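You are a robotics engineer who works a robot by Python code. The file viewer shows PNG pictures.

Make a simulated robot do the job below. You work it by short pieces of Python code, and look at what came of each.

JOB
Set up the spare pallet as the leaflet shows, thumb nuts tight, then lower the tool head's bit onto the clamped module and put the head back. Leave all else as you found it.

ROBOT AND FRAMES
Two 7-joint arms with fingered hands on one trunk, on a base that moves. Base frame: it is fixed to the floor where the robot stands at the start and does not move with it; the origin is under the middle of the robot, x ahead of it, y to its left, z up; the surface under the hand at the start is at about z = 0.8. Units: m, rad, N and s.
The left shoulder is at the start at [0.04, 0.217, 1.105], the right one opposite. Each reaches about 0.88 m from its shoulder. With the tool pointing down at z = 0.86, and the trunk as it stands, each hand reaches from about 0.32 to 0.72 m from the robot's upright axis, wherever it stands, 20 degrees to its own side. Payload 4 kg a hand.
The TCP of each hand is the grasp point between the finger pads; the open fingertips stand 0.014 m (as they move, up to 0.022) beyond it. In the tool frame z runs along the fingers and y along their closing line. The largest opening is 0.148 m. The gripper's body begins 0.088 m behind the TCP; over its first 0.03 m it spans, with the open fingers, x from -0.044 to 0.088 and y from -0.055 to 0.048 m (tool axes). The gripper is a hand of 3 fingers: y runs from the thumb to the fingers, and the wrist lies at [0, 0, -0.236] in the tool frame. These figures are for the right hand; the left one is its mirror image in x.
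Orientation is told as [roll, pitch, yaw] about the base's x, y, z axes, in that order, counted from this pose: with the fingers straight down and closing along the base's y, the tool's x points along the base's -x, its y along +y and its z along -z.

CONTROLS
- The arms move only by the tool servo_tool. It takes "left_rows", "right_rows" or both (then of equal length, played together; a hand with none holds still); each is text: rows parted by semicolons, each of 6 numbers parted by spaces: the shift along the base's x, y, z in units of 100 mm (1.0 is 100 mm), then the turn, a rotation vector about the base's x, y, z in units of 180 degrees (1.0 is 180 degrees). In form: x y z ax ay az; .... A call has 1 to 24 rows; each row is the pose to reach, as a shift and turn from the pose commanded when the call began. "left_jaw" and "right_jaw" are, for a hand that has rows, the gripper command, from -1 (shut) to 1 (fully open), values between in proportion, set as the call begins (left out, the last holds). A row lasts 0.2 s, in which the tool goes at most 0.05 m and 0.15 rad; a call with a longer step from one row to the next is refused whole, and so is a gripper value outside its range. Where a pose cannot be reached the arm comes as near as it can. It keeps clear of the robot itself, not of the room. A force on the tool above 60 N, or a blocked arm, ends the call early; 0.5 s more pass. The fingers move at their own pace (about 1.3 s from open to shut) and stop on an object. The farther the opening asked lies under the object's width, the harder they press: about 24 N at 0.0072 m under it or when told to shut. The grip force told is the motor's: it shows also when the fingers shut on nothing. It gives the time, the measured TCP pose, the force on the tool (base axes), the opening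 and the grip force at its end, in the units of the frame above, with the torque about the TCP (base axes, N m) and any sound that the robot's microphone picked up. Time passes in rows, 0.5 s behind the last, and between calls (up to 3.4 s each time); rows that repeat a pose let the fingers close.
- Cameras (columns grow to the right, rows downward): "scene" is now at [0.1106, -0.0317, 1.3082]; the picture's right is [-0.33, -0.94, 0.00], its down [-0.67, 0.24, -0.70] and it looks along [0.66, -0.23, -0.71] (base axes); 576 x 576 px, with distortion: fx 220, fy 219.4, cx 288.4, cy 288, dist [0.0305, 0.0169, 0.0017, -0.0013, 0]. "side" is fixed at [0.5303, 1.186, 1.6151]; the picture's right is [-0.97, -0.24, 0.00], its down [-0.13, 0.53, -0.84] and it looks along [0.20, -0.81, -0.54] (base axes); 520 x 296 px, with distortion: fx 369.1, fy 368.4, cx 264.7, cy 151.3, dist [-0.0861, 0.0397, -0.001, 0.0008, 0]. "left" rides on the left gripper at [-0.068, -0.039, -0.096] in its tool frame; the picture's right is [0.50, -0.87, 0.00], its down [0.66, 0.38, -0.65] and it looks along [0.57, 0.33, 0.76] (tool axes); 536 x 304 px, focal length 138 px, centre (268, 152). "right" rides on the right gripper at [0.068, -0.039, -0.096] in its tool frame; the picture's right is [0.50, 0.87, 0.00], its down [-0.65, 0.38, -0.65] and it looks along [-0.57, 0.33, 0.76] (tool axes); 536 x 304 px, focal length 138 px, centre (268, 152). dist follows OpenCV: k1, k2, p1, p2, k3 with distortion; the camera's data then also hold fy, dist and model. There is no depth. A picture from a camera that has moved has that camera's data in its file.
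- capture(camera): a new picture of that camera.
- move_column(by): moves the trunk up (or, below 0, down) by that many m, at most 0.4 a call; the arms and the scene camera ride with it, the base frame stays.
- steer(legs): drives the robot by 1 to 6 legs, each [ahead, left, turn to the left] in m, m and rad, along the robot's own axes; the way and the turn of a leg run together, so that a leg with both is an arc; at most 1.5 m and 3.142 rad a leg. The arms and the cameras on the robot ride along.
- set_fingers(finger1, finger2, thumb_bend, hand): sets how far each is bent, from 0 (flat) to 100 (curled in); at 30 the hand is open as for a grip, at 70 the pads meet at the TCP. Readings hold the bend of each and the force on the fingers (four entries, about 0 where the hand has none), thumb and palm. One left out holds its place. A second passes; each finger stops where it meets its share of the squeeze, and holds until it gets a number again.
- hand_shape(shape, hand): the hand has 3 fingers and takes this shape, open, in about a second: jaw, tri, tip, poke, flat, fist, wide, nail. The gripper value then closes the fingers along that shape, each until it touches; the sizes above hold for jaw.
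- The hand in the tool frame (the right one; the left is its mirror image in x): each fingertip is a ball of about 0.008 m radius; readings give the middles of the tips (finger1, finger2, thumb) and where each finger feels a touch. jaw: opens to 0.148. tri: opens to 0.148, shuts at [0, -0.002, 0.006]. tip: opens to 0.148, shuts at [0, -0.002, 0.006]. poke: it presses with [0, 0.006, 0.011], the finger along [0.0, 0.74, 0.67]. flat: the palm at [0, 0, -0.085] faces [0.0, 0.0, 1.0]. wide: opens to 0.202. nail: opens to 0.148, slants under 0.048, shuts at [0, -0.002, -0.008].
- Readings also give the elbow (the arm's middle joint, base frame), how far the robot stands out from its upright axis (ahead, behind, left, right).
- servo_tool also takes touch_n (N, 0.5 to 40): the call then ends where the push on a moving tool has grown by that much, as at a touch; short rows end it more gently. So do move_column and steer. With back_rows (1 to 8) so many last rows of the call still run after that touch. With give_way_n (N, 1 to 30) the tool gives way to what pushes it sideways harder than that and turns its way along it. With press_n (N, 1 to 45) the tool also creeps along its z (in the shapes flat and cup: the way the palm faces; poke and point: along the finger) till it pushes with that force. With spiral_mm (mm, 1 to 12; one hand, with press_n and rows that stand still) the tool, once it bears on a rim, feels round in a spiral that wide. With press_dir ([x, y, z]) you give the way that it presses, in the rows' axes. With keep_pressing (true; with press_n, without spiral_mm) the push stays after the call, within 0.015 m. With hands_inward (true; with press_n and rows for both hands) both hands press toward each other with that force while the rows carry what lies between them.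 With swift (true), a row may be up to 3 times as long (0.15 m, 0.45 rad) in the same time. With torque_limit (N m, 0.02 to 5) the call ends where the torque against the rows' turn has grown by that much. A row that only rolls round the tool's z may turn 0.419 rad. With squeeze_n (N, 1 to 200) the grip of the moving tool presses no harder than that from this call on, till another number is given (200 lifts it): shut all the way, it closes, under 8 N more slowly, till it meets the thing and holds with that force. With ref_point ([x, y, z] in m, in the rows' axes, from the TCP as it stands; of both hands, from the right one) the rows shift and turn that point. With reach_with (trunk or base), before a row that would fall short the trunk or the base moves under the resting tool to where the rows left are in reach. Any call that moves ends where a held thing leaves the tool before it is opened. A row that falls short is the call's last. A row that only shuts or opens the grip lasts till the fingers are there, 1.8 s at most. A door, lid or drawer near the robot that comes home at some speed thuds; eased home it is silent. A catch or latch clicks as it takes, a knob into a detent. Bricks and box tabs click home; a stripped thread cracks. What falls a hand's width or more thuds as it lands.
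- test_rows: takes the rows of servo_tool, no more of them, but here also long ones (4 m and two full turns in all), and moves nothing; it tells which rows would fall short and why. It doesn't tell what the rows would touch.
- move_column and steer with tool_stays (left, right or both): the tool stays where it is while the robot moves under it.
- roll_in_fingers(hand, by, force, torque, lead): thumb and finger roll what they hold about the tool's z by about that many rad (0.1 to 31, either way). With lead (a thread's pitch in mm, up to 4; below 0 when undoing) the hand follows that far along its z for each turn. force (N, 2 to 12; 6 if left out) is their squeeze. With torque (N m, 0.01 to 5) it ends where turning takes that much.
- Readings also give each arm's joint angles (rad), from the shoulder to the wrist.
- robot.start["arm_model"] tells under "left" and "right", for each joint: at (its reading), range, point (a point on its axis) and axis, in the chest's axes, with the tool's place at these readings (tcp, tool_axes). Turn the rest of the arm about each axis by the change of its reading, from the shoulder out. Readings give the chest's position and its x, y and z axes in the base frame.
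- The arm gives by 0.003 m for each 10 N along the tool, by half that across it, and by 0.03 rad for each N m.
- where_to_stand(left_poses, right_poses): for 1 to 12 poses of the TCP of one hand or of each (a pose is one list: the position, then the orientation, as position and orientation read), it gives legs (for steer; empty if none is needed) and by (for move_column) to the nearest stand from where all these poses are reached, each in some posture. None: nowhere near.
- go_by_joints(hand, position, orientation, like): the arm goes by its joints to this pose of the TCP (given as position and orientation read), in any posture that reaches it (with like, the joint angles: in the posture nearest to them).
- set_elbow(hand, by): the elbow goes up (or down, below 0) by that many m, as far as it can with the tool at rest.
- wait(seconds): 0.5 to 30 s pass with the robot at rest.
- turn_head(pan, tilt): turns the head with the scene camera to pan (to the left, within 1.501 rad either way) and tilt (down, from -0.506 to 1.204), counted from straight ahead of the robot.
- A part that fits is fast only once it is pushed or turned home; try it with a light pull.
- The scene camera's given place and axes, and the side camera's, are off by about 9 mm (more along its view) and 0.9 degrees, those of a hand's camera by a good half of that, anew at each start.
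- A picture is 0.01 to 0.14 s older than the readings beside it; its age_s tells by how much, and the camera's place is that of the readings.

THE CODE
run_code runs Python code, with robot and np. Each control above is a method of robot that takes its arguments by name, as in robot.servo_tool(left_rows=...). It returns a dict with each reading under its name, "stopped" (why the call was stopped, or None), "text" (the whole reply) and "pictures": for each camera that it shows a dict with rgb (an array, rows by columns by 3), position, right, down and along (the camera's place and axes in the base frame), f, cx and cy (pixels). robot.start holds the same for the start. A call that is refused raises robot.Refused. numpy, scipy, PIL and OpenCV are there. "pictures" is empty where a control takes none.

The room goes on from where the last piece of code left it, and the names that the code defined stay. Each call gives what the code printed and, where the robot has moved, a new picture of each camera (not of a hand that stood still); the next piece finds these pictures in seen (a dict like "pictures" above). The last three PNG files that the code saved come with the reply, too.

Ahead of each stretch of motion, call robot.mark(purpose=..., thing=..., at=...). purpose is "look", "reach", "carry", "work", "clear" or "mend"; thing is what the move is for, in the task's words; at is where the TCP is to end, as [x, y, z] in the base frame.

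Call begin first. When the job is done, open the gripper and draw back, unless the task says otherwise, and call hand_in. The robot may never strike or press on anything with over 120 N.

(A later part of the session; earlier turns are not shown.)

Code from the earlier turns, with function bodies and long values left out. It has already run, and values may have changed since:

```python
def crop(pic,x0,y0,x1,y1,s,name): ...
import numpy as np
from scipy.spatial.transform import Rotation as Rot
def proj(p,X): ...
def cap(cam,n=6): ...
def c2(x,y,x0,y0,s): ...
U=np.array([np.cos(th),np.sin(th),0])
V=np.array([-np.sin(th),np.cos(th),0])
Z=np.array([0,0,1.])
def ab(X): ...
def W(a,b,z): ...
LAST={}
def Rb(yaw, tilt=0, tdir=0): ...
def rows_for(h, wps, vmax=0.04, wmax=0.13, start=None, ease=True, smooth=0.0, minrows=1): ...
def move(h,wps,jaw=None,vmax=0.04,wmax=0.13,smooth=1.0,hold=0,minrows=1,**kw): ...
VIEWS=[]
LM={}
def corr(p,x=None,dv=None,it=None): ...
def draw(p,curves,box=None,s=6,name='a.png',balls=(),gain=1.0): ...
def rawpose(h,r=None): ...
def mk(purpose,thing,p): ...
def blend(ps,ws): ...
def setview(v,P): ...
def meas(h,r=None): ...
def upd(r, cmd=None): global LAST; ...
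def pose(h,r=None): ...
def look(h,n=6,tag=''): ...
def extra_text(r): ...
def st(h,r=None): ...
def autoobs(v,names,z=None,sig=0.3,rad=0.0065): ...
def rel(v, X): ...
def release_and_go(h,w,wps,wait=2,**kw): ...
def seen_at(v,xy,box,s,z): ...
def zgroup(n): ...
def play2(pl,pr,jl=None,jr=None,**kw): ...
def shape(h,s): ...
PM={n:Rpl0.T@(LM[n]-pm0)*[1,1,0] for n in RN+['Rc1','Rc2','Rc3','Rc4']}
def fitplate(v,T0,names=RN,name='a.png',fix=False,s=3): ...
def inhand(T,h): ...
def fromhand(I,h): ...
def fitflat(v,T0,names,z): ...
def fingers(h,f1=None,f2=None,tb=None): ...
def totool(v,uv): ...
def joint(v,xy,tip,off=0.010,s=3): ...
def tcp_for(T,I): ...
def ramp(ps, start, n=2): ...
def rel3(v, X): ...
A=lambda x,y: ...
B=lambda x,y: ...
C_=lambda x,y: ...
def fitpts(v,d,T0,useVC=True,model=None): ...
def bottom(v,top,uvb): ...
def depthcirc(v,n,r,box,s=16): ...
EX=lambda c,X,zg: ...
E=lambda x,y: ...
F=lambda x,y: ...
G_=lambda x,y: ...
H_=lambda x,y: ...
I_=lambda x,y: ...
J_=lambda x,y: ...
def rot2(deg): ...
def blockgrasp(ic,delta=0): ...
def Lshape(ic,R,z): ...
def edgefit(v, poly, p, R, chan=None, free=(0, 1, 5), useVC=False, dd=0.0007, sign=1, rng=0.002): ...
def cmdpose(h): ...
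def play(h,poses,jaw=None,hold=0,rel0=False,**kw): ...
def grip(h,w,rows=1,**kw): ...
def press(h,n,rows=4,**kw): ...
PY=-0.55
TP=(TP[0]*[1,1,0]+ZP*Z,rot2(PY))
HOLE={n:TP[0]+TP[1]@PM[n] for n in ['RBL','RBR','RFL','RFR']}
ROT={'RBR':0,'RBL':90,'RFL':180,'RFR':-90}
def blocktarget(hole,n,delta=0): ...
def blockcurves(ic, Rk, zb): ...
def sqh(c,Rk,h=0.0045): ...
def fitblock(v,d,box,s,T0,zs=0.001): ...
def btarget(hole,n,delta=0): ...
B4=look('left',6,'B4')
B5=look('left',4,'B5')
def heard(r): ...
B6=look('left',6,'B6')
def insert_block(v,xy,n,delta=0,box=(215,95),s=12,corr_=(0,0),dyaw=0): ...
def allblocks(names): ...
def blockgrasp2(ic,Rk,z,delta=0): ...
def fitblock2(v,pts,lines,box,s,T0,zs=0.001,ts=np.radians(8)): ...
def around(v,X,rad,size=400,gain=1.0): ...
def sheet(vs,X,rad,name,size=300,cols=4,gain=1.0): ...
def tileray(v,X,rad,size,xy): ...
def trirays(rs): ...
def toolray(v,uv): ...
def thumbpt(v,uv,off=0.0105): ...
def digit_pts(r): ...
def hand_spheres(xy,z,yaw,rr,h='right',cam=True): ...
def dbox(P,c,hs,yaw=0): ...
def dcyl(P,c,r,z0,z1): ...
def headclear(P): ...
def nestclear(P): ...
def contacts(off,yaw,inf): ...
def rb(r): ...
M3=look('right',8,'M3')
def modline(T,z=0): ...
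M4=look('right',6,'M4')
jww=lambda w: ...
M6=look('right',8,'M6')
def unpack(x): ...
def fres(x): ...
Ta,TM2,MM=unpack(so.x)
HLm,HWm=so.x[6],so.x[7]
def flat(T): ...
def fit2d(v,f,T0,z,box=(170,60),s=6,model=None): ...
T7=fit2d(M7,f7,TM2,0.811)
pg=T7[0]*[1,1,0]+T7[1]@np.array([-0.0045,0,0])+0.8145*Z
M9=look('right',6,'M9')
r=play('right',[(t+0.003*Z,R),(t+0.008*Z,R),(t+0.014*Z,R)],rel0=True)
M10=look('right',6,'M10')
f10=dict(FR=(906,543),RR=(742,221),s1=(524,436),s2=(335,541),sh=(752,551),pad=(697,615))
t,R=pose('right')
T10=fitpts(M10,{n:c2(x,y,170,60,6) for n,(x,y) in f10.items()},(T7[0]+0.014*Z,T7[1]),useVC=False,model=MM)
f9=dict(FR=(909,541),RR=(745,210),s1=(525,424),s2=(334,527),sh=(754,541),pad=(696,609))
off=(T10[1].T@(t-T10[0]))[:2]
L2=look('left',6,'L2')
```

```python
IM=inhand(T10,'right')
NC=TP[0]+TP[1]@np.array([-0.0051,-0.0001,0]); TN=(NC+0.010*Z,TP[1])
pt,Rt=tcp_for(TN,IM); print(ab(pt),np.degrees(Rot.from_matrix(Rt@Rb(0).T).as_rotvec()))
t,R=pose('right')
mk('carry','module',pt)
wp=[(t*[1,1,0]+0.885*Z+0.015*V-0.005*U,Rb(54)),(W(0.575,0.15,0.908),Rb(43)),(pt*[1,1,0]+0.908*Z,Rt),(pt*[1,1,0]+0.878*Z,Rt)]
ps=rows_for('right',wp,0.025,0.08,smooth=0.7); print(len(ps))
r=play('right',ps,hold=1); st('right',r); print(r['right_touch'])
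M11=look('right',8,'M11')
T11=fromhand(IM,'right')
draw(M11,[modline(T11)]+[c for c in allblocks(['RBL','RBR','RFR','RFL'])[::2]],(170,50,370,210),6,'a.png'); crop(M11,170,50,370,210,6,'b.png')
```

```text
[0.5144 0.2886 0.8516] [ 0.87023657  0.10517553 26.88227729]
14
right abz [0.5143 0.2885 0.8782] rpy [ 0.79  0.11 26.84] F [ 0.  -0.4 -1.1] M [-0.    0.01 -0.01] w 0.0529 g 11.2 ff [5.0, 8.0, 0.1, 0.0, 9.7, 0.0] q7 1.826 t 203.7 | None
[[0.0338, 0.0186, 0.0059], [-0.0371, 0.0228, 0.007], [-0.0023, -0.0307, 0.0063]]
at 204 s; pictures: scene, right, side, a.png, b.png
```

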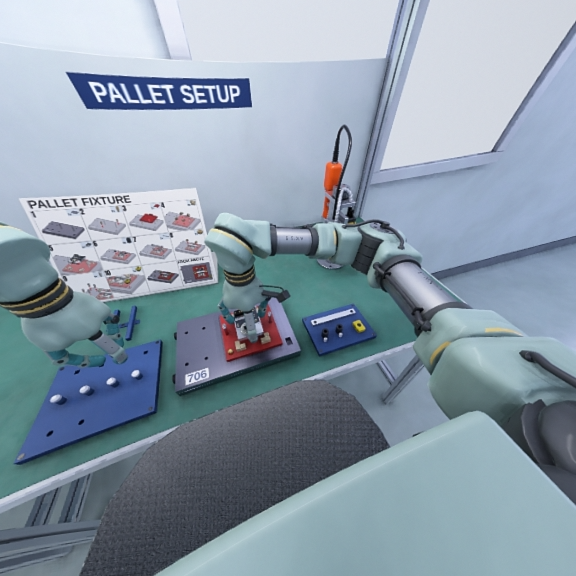

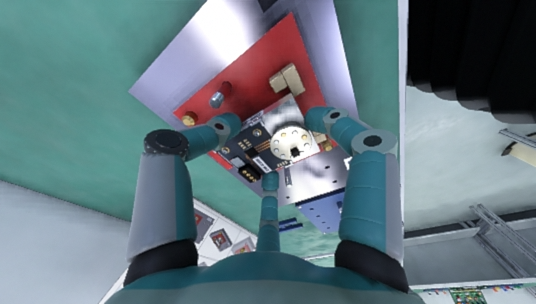

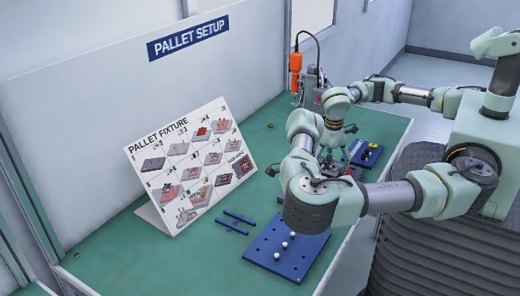

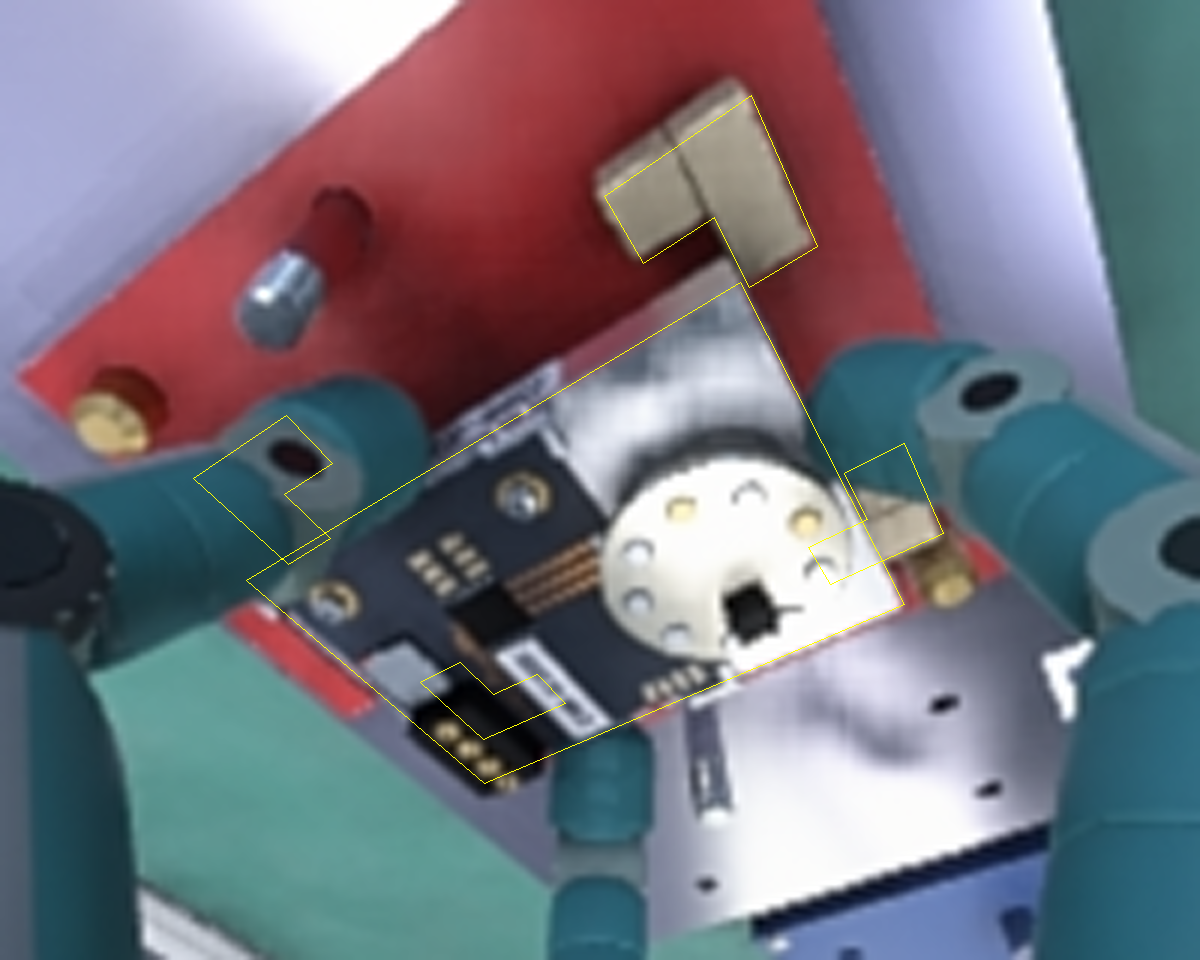

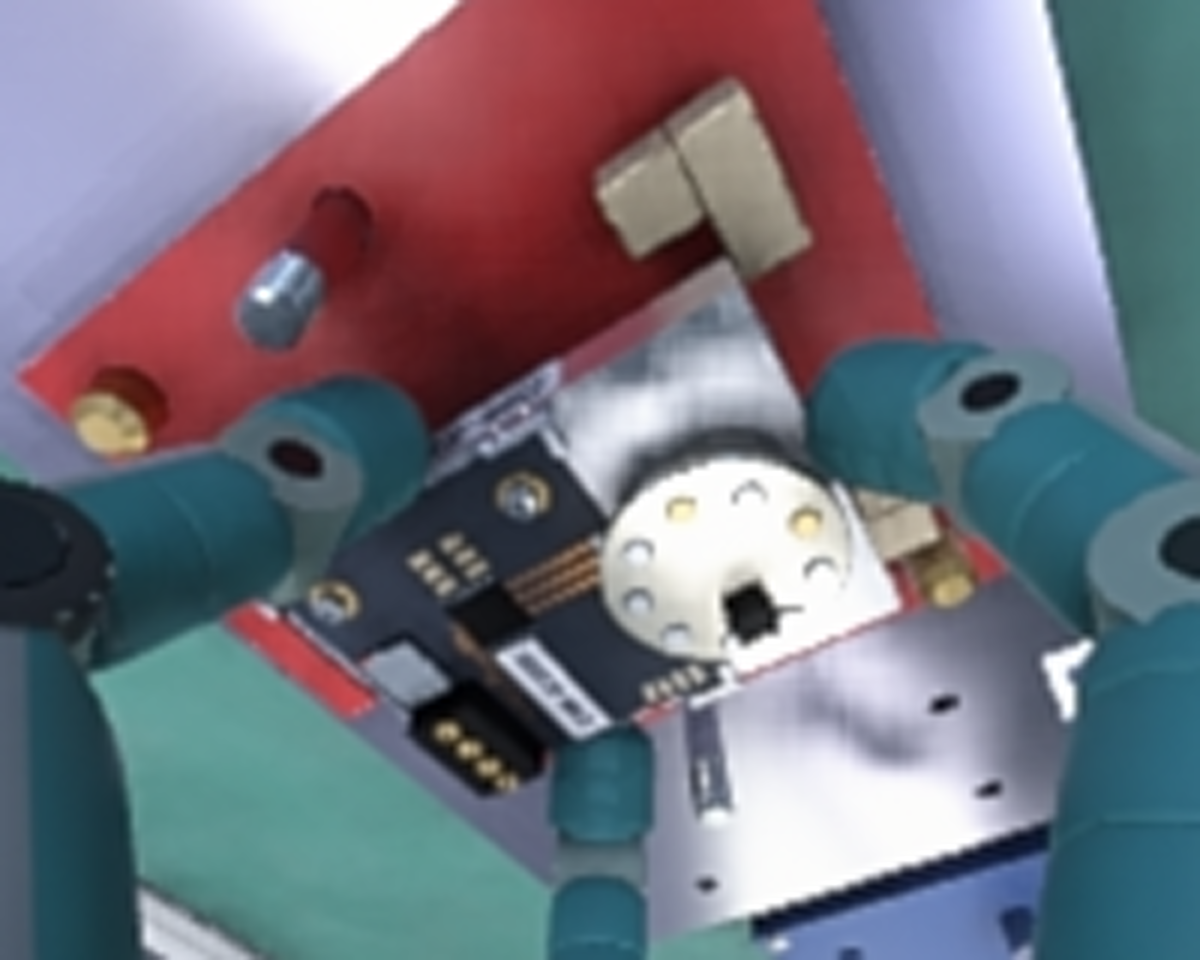

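```python
def blockpt(n,m):
    Rk_=rot2(PY+ROT[n]); return HOLE[n]+Rk_@(np.array(m)-[0.0055,-0.0055,0])+0.0117*Z
NM={'FRi':blockpt('RFR',[0,0,0]),'FRo':blockpt('RFR',[.011,-.011,0]),'FRe1':blockpt('RFR',[.011,.0118,0]),'FRi1':blockpt('RFR',[0,.0118,0]),'FRe2':blockpt('RFR',[-.0118,-.011,0]),'FLo':blockpt('RFL',[.011,-.011,0]),
    'Rc2':TP[0]+TP[1]@PM['Rc2'],'Rc3':TP[0]+TP[1]@PM['Rc3'],'stR':LM['stR'],'stL':LM['stL'],'HFL':LM['HFL'],'HFR':LM['HFR'],'HBR':LM['HBR']}
NM={k:TP[1].T@(v-NC) for k,v in NM.items()}
q=corr(M11,None,np.zeros(6))
for k,v in NM.items(): print(k,((proj(q,NC+TP[1]@v)[0]-[170,50]+.5)*6-.5).round(),end=' ')
crop(M11,255,5,315,105,11,'a.png'); crop(M11,170,75,250,135,12,'b.png')
```

```text
FRi [714. 218.] FRo [751.  95.] FRe1 [605. 196.] FRi1 [643. 263.] FRe2 [817. 247.] FLo [944. 534.] Rc2 [ 26. 378.] Rc3 [ 741. -224.] stR [277. 328.] stL [718. 813.] HFL [989. 790.] HFR [945. 704.] HBR [643. 818.]
at 204 s; pictures: a.png, b.png
```

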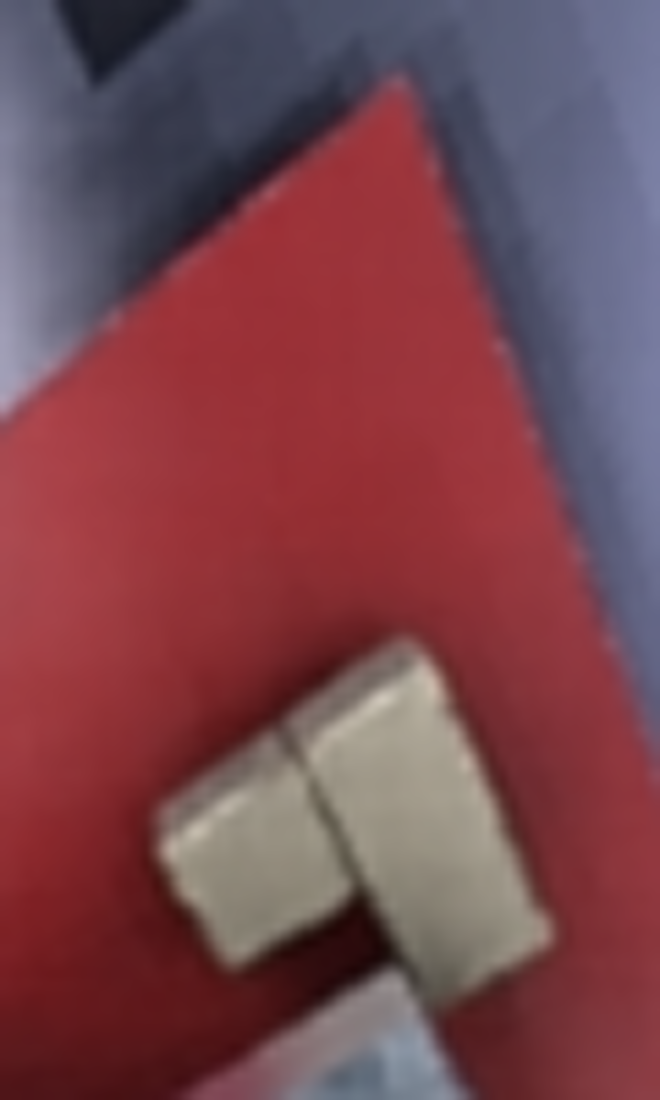

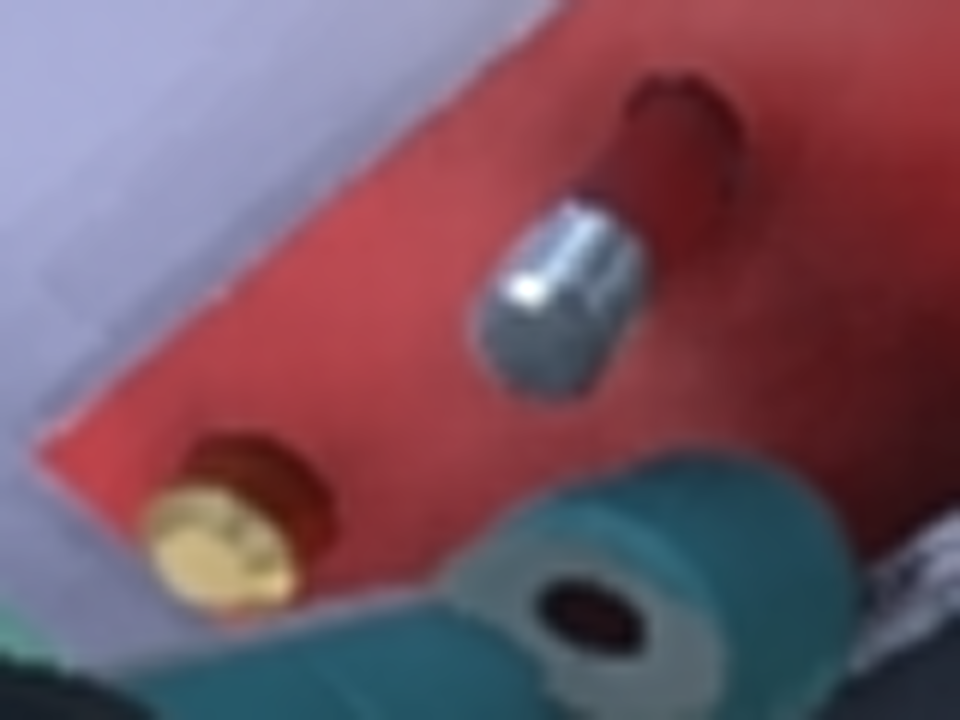

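```python
d={'FRi':c2(362,893,255,5,11),'FRo':c2(418,662,255,5,11),'FRe1':c2(160,852,255,5,11),'FRi1':c2(230,975,255,5,11),'FRe2':c2(558,938,255,5,11),'Rc3':c2(402,70,255,5,11),
   'Rc2':c2(32,455,170,75,12),'stR':c2(540,345,170,75,12),'FLo':c2(937,534,170,50,6),'HFL':c2(988,790,170,50,6),'HFR':c2(943,704,170,50,6),'stL':c2(715,817,170,50,6)}
Tn=fitpts(M11,d,(NC,TP[1]),useVC=False,model=NM)
q=corr(M11,None,np.zeros(6)); print({k:(proj(q,Tn[0]+Tn[1]@NM[k])[0]-v).round(1) for k,v in d.items()})
f11=dict(FR=(902,606),RR=(742,281),s1=(523,496),s2=(335,601),sh=(750,612),pad=(696,676))
T11=fitpts(M11,{n:c2(x,y,170,50,6) for n,(x,y) in f11.items()},fromhand(IM,'right'),useVC=False,model=MM)
print('module in nest',(Tn[1].T@(T11[0]-Tn[0])*1000).round(1),np.degrees(Rot.from_matrix(Tn[1].T@T11[1]).as_rotvec()).round(2))
T11b=fromhand(IM,'right'); print('module(prev fit) in nest',(Tn[1].T@(T11b[0]-Tn[0])*1000).round(1),np.degrees(Rot.from_matrix(Tn[1].T@T11b[1]).as_rotvec()).round(2))
for T_ in (T11,T11b): print([(Tn[1].T@(T_[0]+T_[1]@np.array([sx*HLm,sy*HWm,-0.01])-Tn[0])*1000).round(1) for sx,sy in [(-1,-1),(-1,1),(1,1),(1,-1)]])
print('inner corners',[(TP[1].T@(blockpt(n,[0,0,0])-NC)*1000).round(1) for n in ['RFR','RFL','RBL','RBR']])
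```

```text
fit [0.5198 0.293  0.8378] rpy [ 0.16 -0.45 -0.46] res 0.86
{'FRi': array([-0.1, -0.4]), 'FRo': array([ 0.9, -0. ]), 'FRe1': array([-0.1, -0.3]), 'FRi1': array([ 0.1, -0.2]), 'FRe2': array([-0.7,  0.3]), 'Rc3': array([0.2, 0.4]), 'Rc2': array([-0. ,  0.2]), 'stR': array([-0.6,  0.3]), 'FLo': array([ 0.5, -0.3]), 'HFL': array([-0.1,  0.1]), 'HFR': array([-0.1,  0.1]), 'stL': array([-0. , -0.4])}
fit [0.5193 0.2941 0.8736] rpy [ 0.59 -0.55 -0.97] res 0.48
module in nest [-0.2  1.2 35.8] [ 0.43 -0.1  -0.5 ]
module(prev fit) in nest [-0.6  1.  36. ] [-0.19  0.39 -0.13]
[array([-43.3, -29.4,  25.5]), array([-42.8,  32.6,  26. ]), array([42.9, 31.9, 26.1]), array([ 42.4, -30.2,  25.6])]
[array([-43.5, -30. ,  26.4]), array([-43.4,  32.1,  26.2]), array([42.3, 31.9, 25.6]), array([ 42.1, -30.2,  25.8])]
inner corners [array([-43.1, -31.3,  11.7]), array([-43.4,  31.4,  11.7]), array([43.1, 31.3, 11.7]), array([ 43.3, -31.3,  11.7])]
at 204 s; pictures: none, as the robot has not moved
```

```python
t,R=pose('right')
dR=Rot.from_rotvec(Tn[1]@np.radians([-0.1,-0.1,0.3])).as_matrix()
c=(T11[0]+T11b[0])/2; ctar=c+Tn[1]@np.array([0.0004,-0.0011,0])-0.012*Z
pt=ctar+dR@(t-c); Rt=dR@R
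mk('carry','module',pt-0.0138*Z)
r=move('right',[(pt,Rt)],vmax=0.005,touch_n=3); st('right',r); print(r['right_touch'])
M12=look('right',8,'M12'); crop(M12,170,50,370,210,6,'a.png'); crop(M12,260,60,330,120,14,'b.png')
```

```text
right abz [0.5146 0.2878 0.8662] rpy [ 0.67  0.12 27.25] F [-0.1 -0.  -1.2] M [ 0.02 -0.   -0.04] w 0.0529 g 11.2 ff [5.0, 8.0, 0.0, 0.0, 9.8, 0.1] q7 1.82 t 205.1 | None
[[0.033, 0.0195, 0.0066], [-0.0371, 0.0219, 0.0057], [-0.0013, -0.0305, 0.0062]]
at 205 s; pictures: scene, right, side, a.png, b.png
```

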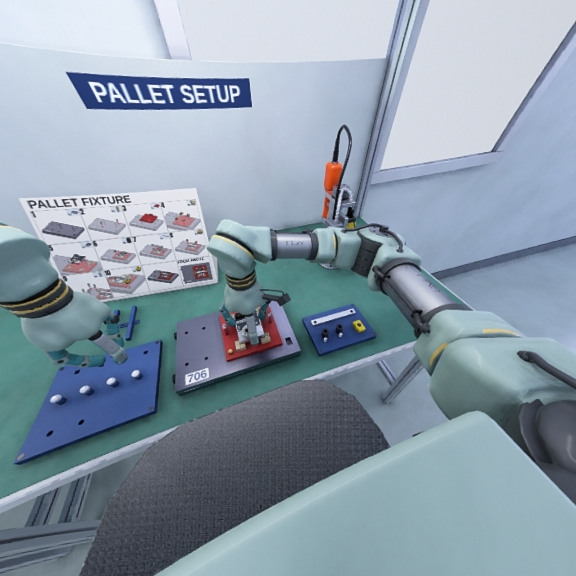

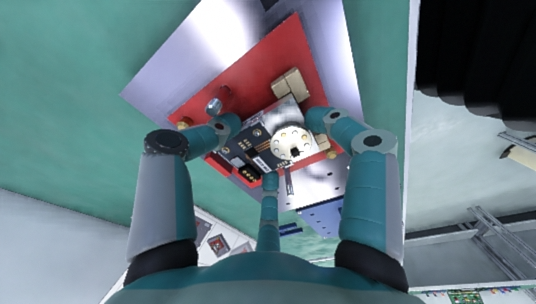

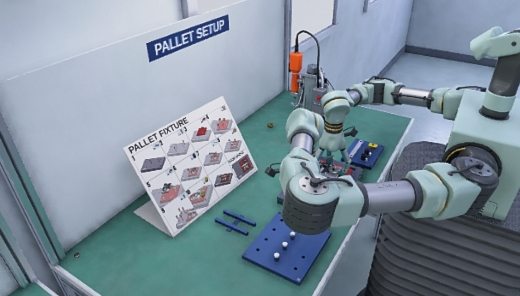

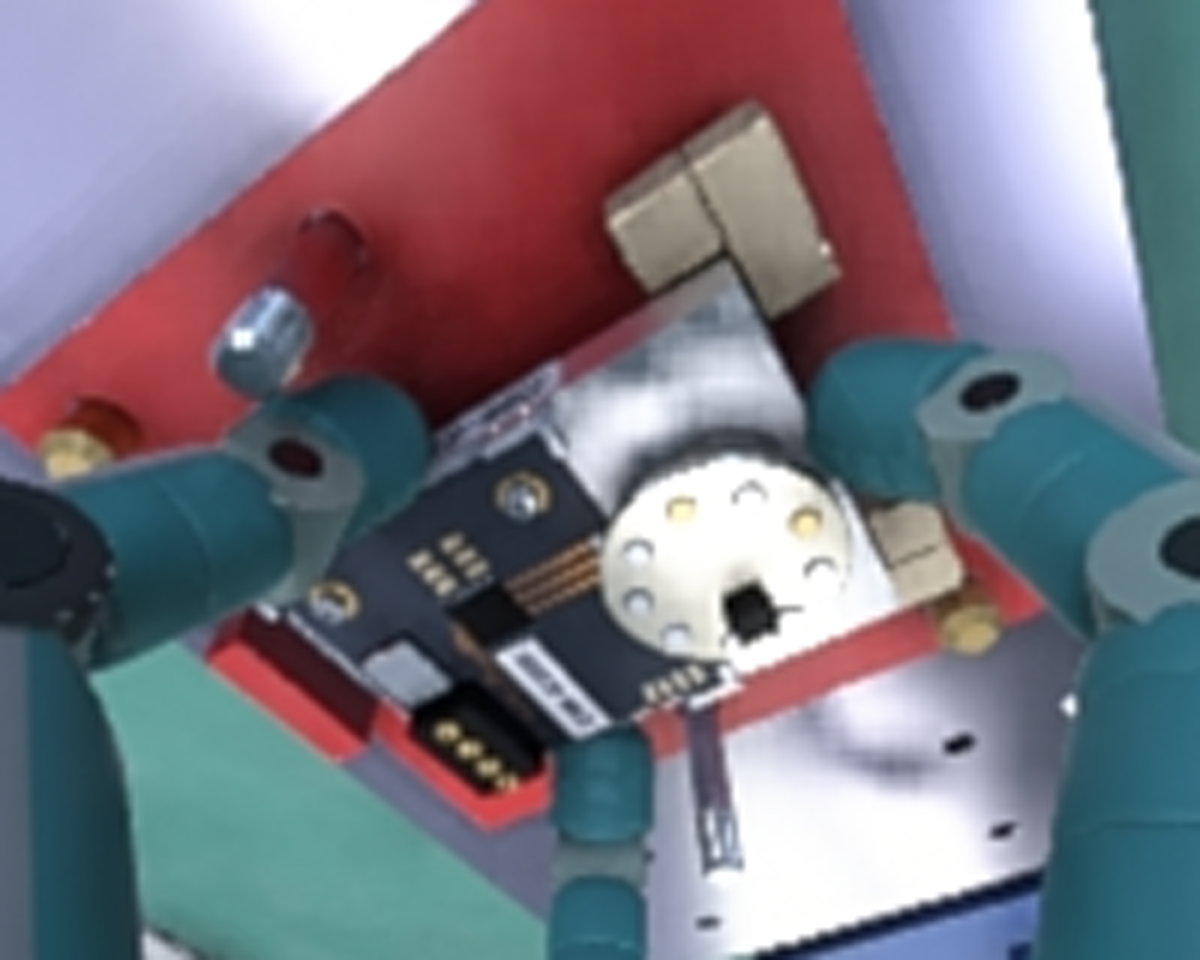

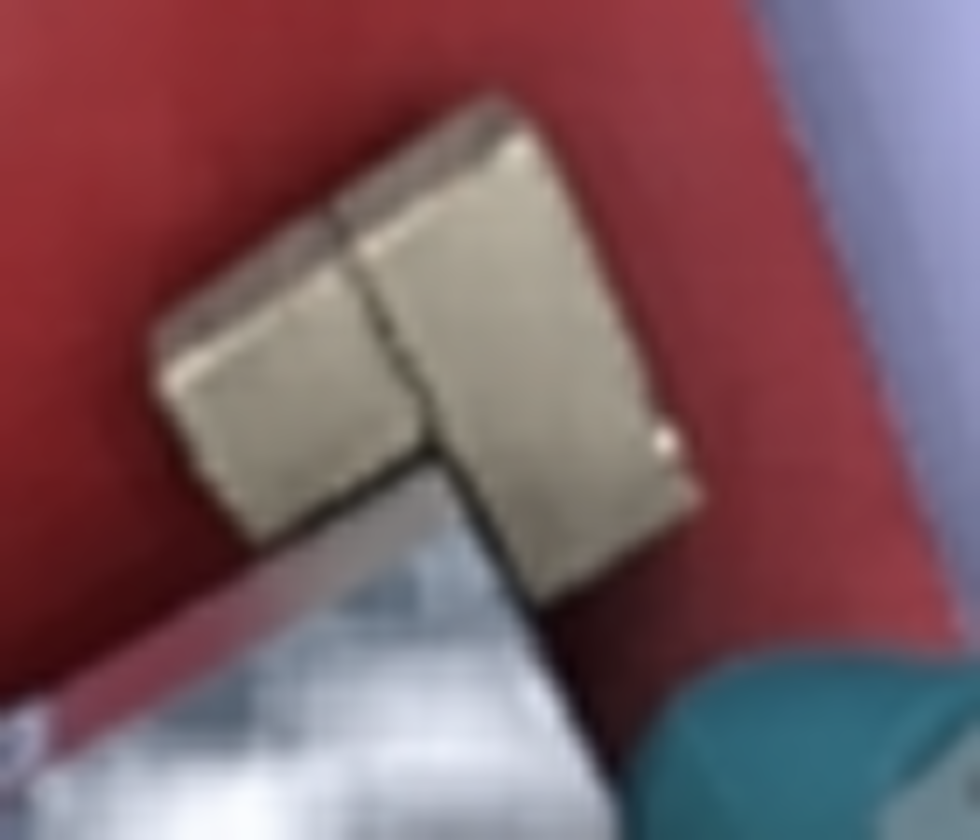

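```python
t,R=pose('right'); pt=t-0.0002*U-0.0001*V
r=move('right',[(pt-0.0165*Z,R)],vmax=0.003,touch_n=4); st('right',r); print(r['right_touch'],heard(r))
M13=look('right',6,'M13'); crop(M13,170,50,370,210,6,'a.png')
```

```text
right abz [0.5152 0.2876 0.854 ] rpy [ 0.67  0.1  27.39] F [ 0.5  0.6 -0.6] M [ 0.01 -0.05  0.01] w 0.053 g 11.2 ff [5.1, 7.9, 0.1, 0.1, 10.0, 0.1] q7 1.826 t 207.1 | stopped in row 7 (right hand): the force on the tool changed by as much as was asked; the commanded pose now lies on the row's line, as far along as the tool got
  >> stopped in row 7 (right hand): the force on the tool changed by as much as was asked; the commanded pose now lies on the row's line, as far along as the tool got
[[0.0331, 0.0186, 0.0057], [-0.0371, 0.0218, 0.0062], [-0.0024, -0.0304, 0.0068]] []
at 207 s; pictures: scene, right, side, a.png
```

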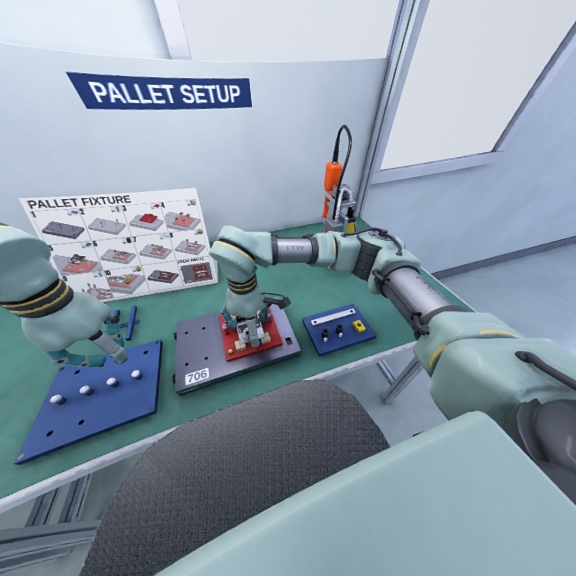

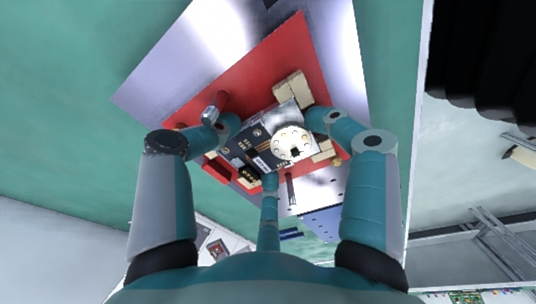

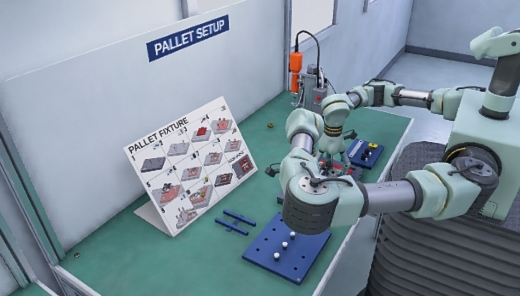

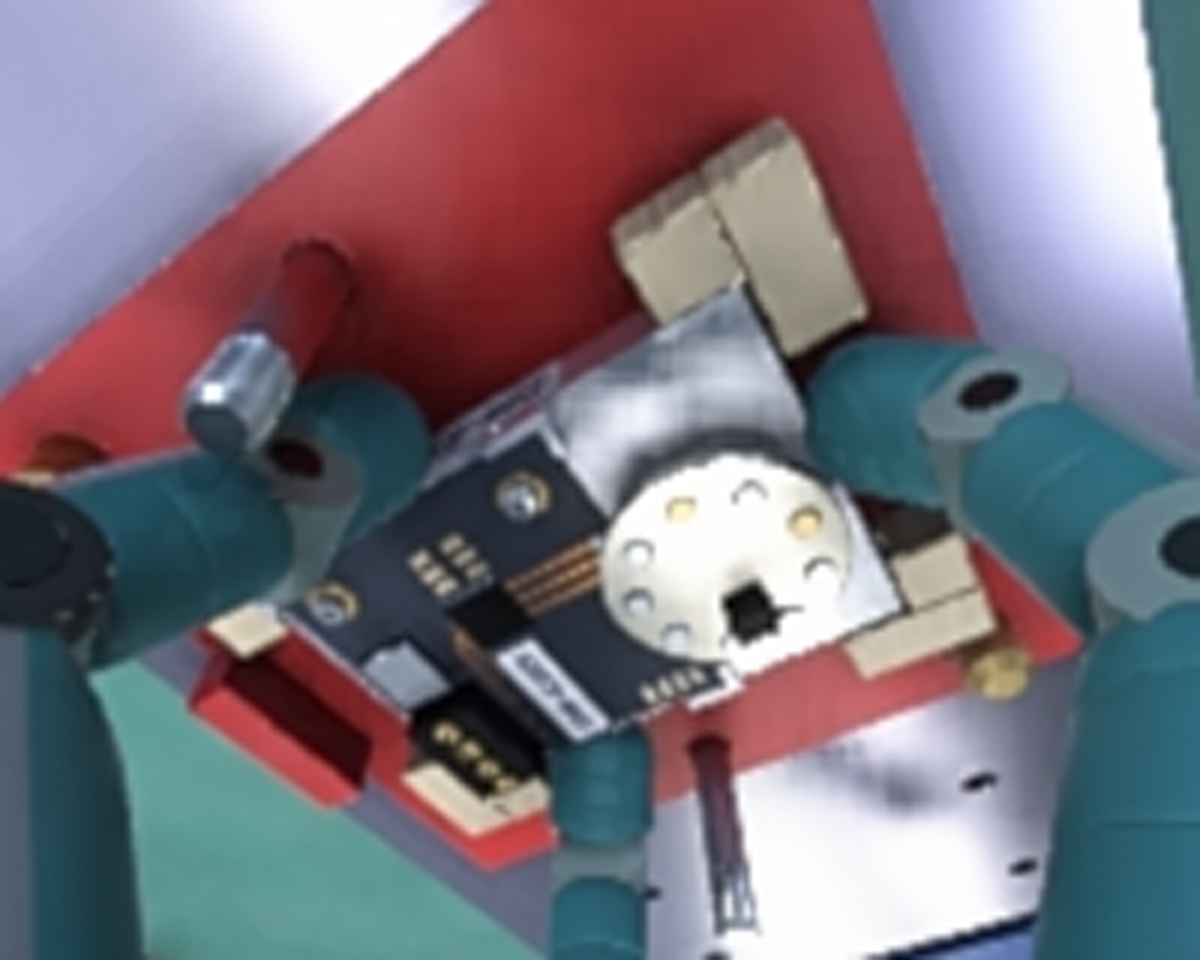

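```python
mk('work','module',pose('right')[0]-0.002*Z)
r=press('right',8,rows=4); st('right',r); print(r['right_touch'],r['right_fingertips'],heard(r))
M14=look('right',6,'M14'); crop(M14,170,50,370,210,6,'a.png')
```

```text
right abz [0.5148 0.2886 0.8531] rpy [ 0.78 -0.17 27.28] F [-0.7 -1.1  8.4] M [ 0.15 -0.06 -0.01] w 0.0525 g 15.0 ff [6.6, 12.1, 0.1, 0.0, 11.4, 0.1] q7 1.827 t 208.0 | None
[[0.0344, 0.019, 0.0084], [-0.039, 0.0219, 0.009], [-0.0025, -0.0298, 0.0058]] [[0.038, 0.0204, 0.0064], [-0.039, 0.0266, 0.0061], [0.0001, -0.0356, 0.006]] []
at 208 s; pictures: scene, side, a.png
```

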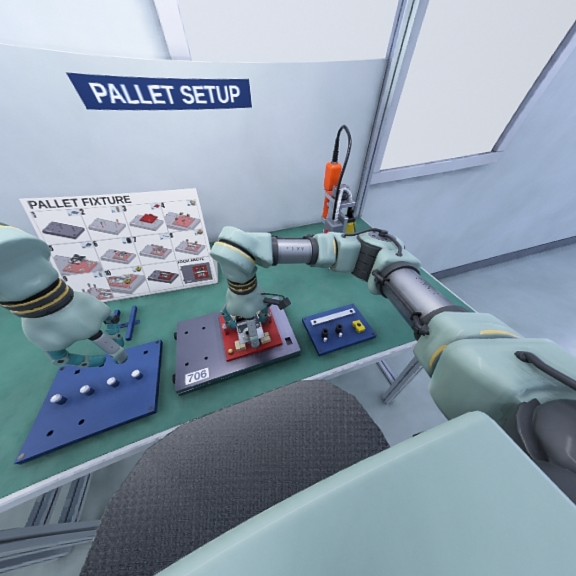

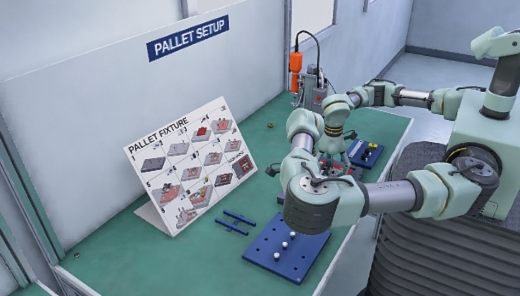

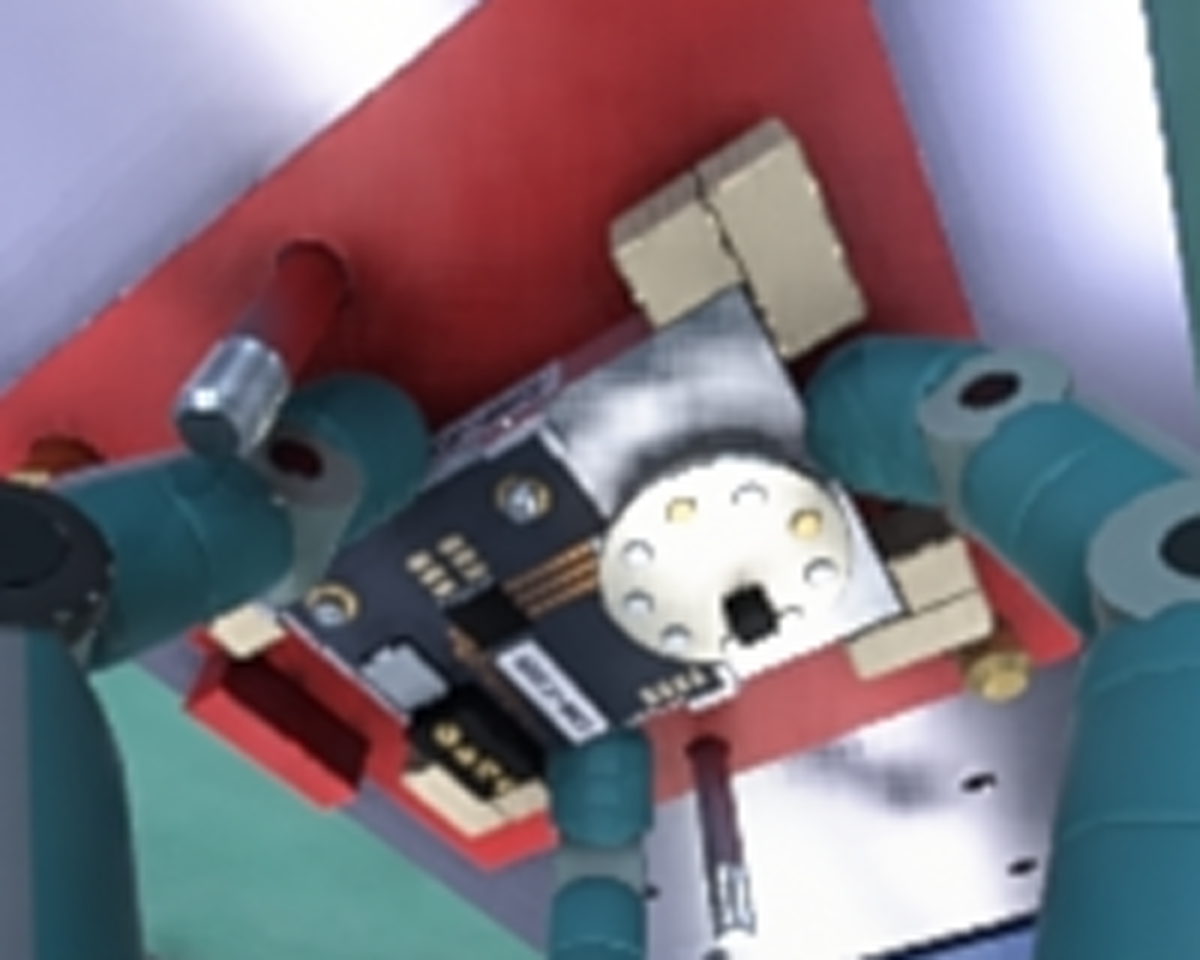

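```python
t,R=pose('right')
mk('clear','module',t+0.052*Z)
t2=t+0.0015*U+0.0006*Z
ps=[(t+0.0004*Z,R),(t+0.0004*Z,R),(t2,R),(t2+0.006*Z,R),(t2+0.02*Z,R),(t2+0.038*Z,R),(t2+0.05*Z,R)]
r=play('right',ps,jaw=jww(0.09)); st('right',r); print(heard(r))
M15=look('right',8,'M15'); draw(M15,[modline(TN)],(190,40,350,180),7,'a.png')
L3_=look('left',6,'L3'); S4=cap('scene',8); S4['hand']='scene'; sheet([('L3',L3_),('S4',S4)],NC,0.085,'c.png',size=600,cols=2,gain=1.2)
```

```text
right abz [0.5166 0.2885 0.9041] rpy [ 0.76 -0.01 27.32] F [-0.5 -0.3  0.1] M [ 0.02 -0.   -0.02] w 0.0898 g 0.1 ff [0.0, 0.0, 0.0, 0.0, 0.0, 0.0] q7 1.805 t 210.0 | None
[]
at 210 s; pictures: scene, right, side, a.png, c.png
```

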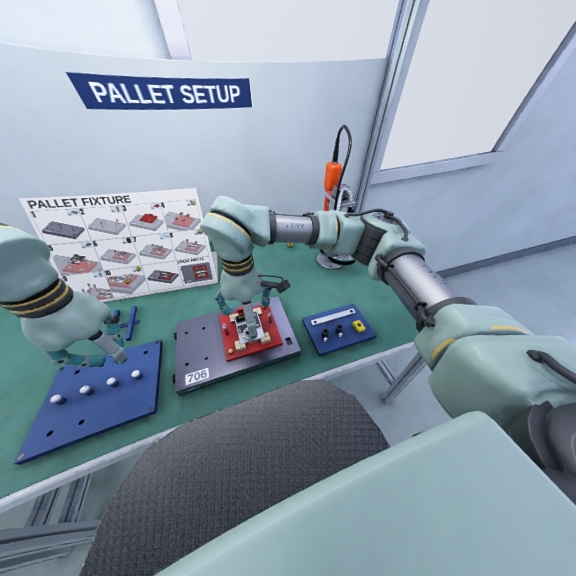

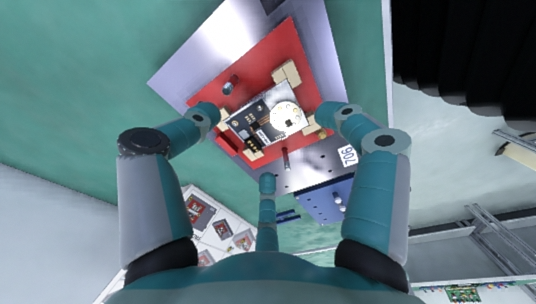

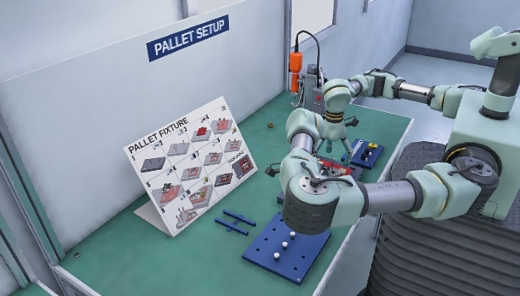

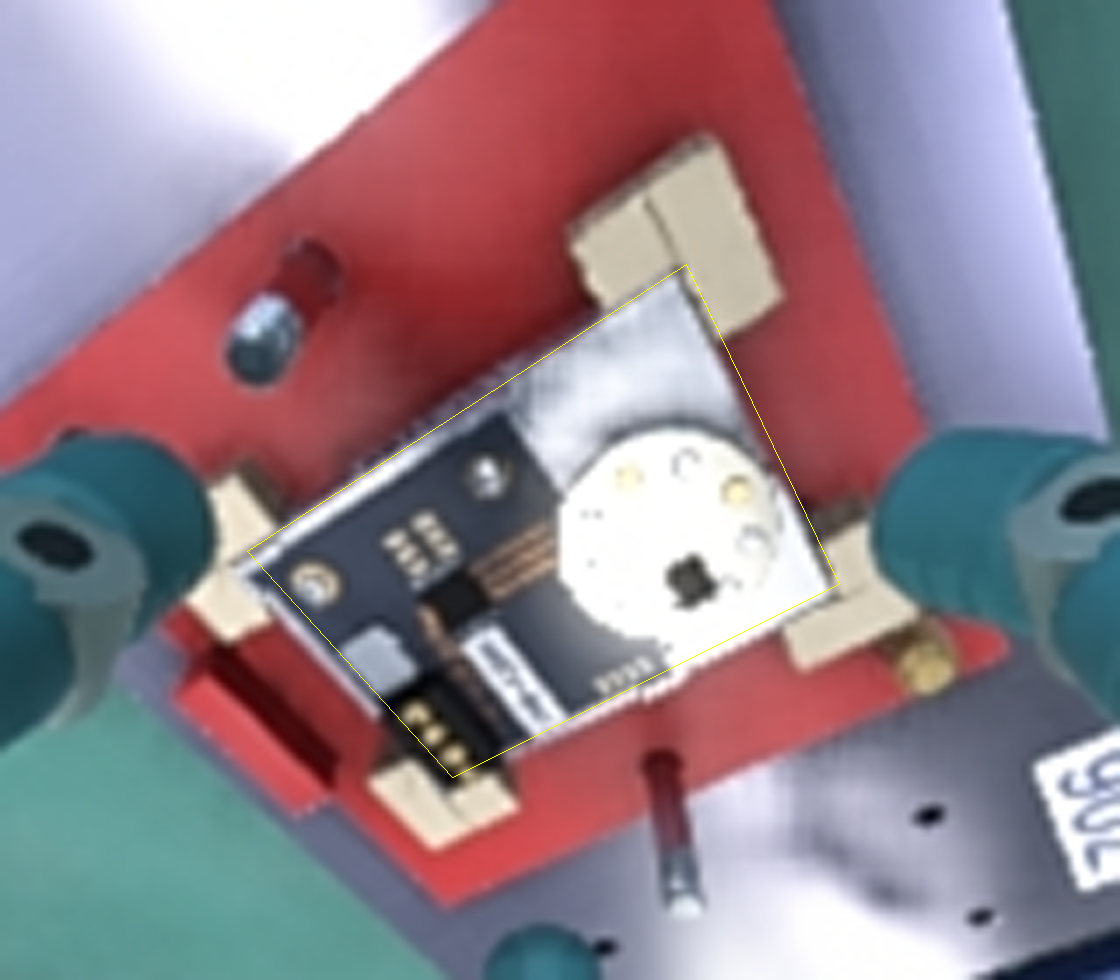

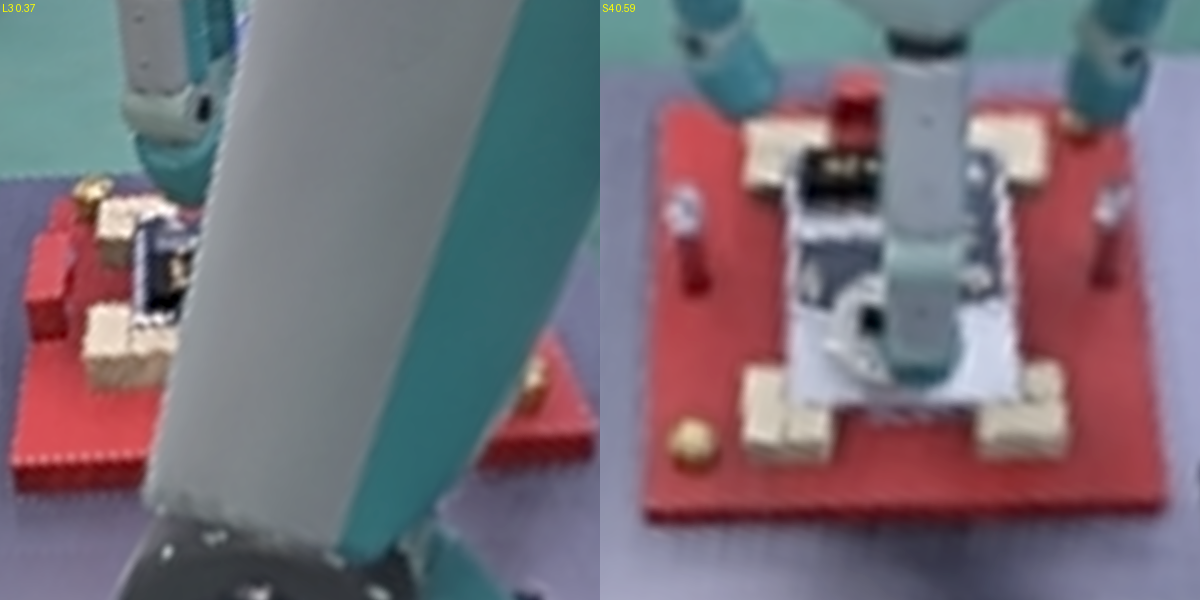

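```python
cc=lambda x,y: c2(x,y,190,40,7)
NM['BLo']=TP[1].T@(blockpt('RBL',[.011,-.011,0])-NC); NM['BLe1']=TP[1].T@(blockpt('RBL',[.011,.0118,0])-NC); NM['BLe2']=TP[1].T@(blockpt('RBL',[-.0118,-.011,0])-NC); NM['Rc4']=TP[1].T@(TP[0]+TP[1]@PM['Rc4']-NC); NM['Rc1']=TP[1].T@(TP[0]+TP[1]@PM['Rc1']-NC)
NM['FLe2']=TP[1].T@(blockpt('RFL',[-.0118,-.011,0])-NC); NM['BRe1']=TP[1].T@(blockpt('RBR',[.011,.0118,0])-NC)
d={'FRo':cc(717,142),'FRe1':cc(570,243),'FRe2':cc(786,295),'stR':cc(254,360),'HFR':cc(928,815),'HFL':cc(980,917),'HBR':cc(603,946),'stL':cc(686,908),'BLo':cc(432,851),'BLe1':cc(521,804),'BLe2':cc(368,783),'Rc4':cc(448,908),'Rc1':cc(1010,648),'FLe2':cc(803,671),'BRe1':cc(230,643)}
Tn=fitpts(M15,d,(NC,TP[1]),useVC=False,model=NM)
f15=dict(FR=(836,587),RR=(678,271),s1=(487,474),s2=(314,582),sh=(690,581),pad=(645,668),RL=(234,570))
T15=fitpts(M15,{n:cc(x,y) for n,(x,y) in f15.items()},TN,useVC=False,model=MM)
print('module in nest',(Tn[1].T@(T15[0]-Tn[0])*1000).round(1),np.degrees(Rot.from_matrix(Tn[1].T@T15[1]).as_rotvec()).round(2))
print({k:ab(LM[k]) for k in ['sp1','sp2','barL','barR','tag','stL','stR']})
print(sheet([('M3',M3),('M4',M4),('M6',M6),('B4',B4),('B5',B5),('B6',B6)],W(0.46,0.06,0.82),0.085,'a.png',size=450,cols=3,gain=1.3))
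print(sheet([('M3',M3),('M4',M4),('B4',B4),('B5',B5),('v0',VIEWS[0]),('v3',VIEWS[3])],W(0.447,0.086,0.825),0.045,'b.png',size=450,cols=3,gain=1.6))
```

```text
fit [0.5204 0.2937 0.8391] rpy [-0.19 -1.2  -0.55] res 0.82
fit [0.5207 0.2938 0.8495] rpy [ 0.39  0.17 -0.18] res 1.0
module in nest [ 0.5  0.1 10.4] [0.58 1.37 0.37]
{'sp1': array([0.4479, 0.1068, 0.8352]), 'sp2': array([0.4479, 0.0645, 0.8353]), 'barL': array([0.4933, 0.115 , 0.8216]), 'barR': array([ 0.4922, -0.0013,  0.8216]), 'tag': array([0.4408, 0.0072, 0.8273]), 'stL': array([0.5251, 0.3521, 0.8792]), 'stR': array([0.5243, 0.2359, 0.8792])}
6
6
at 210 s; pictures: a.png, b.png
```

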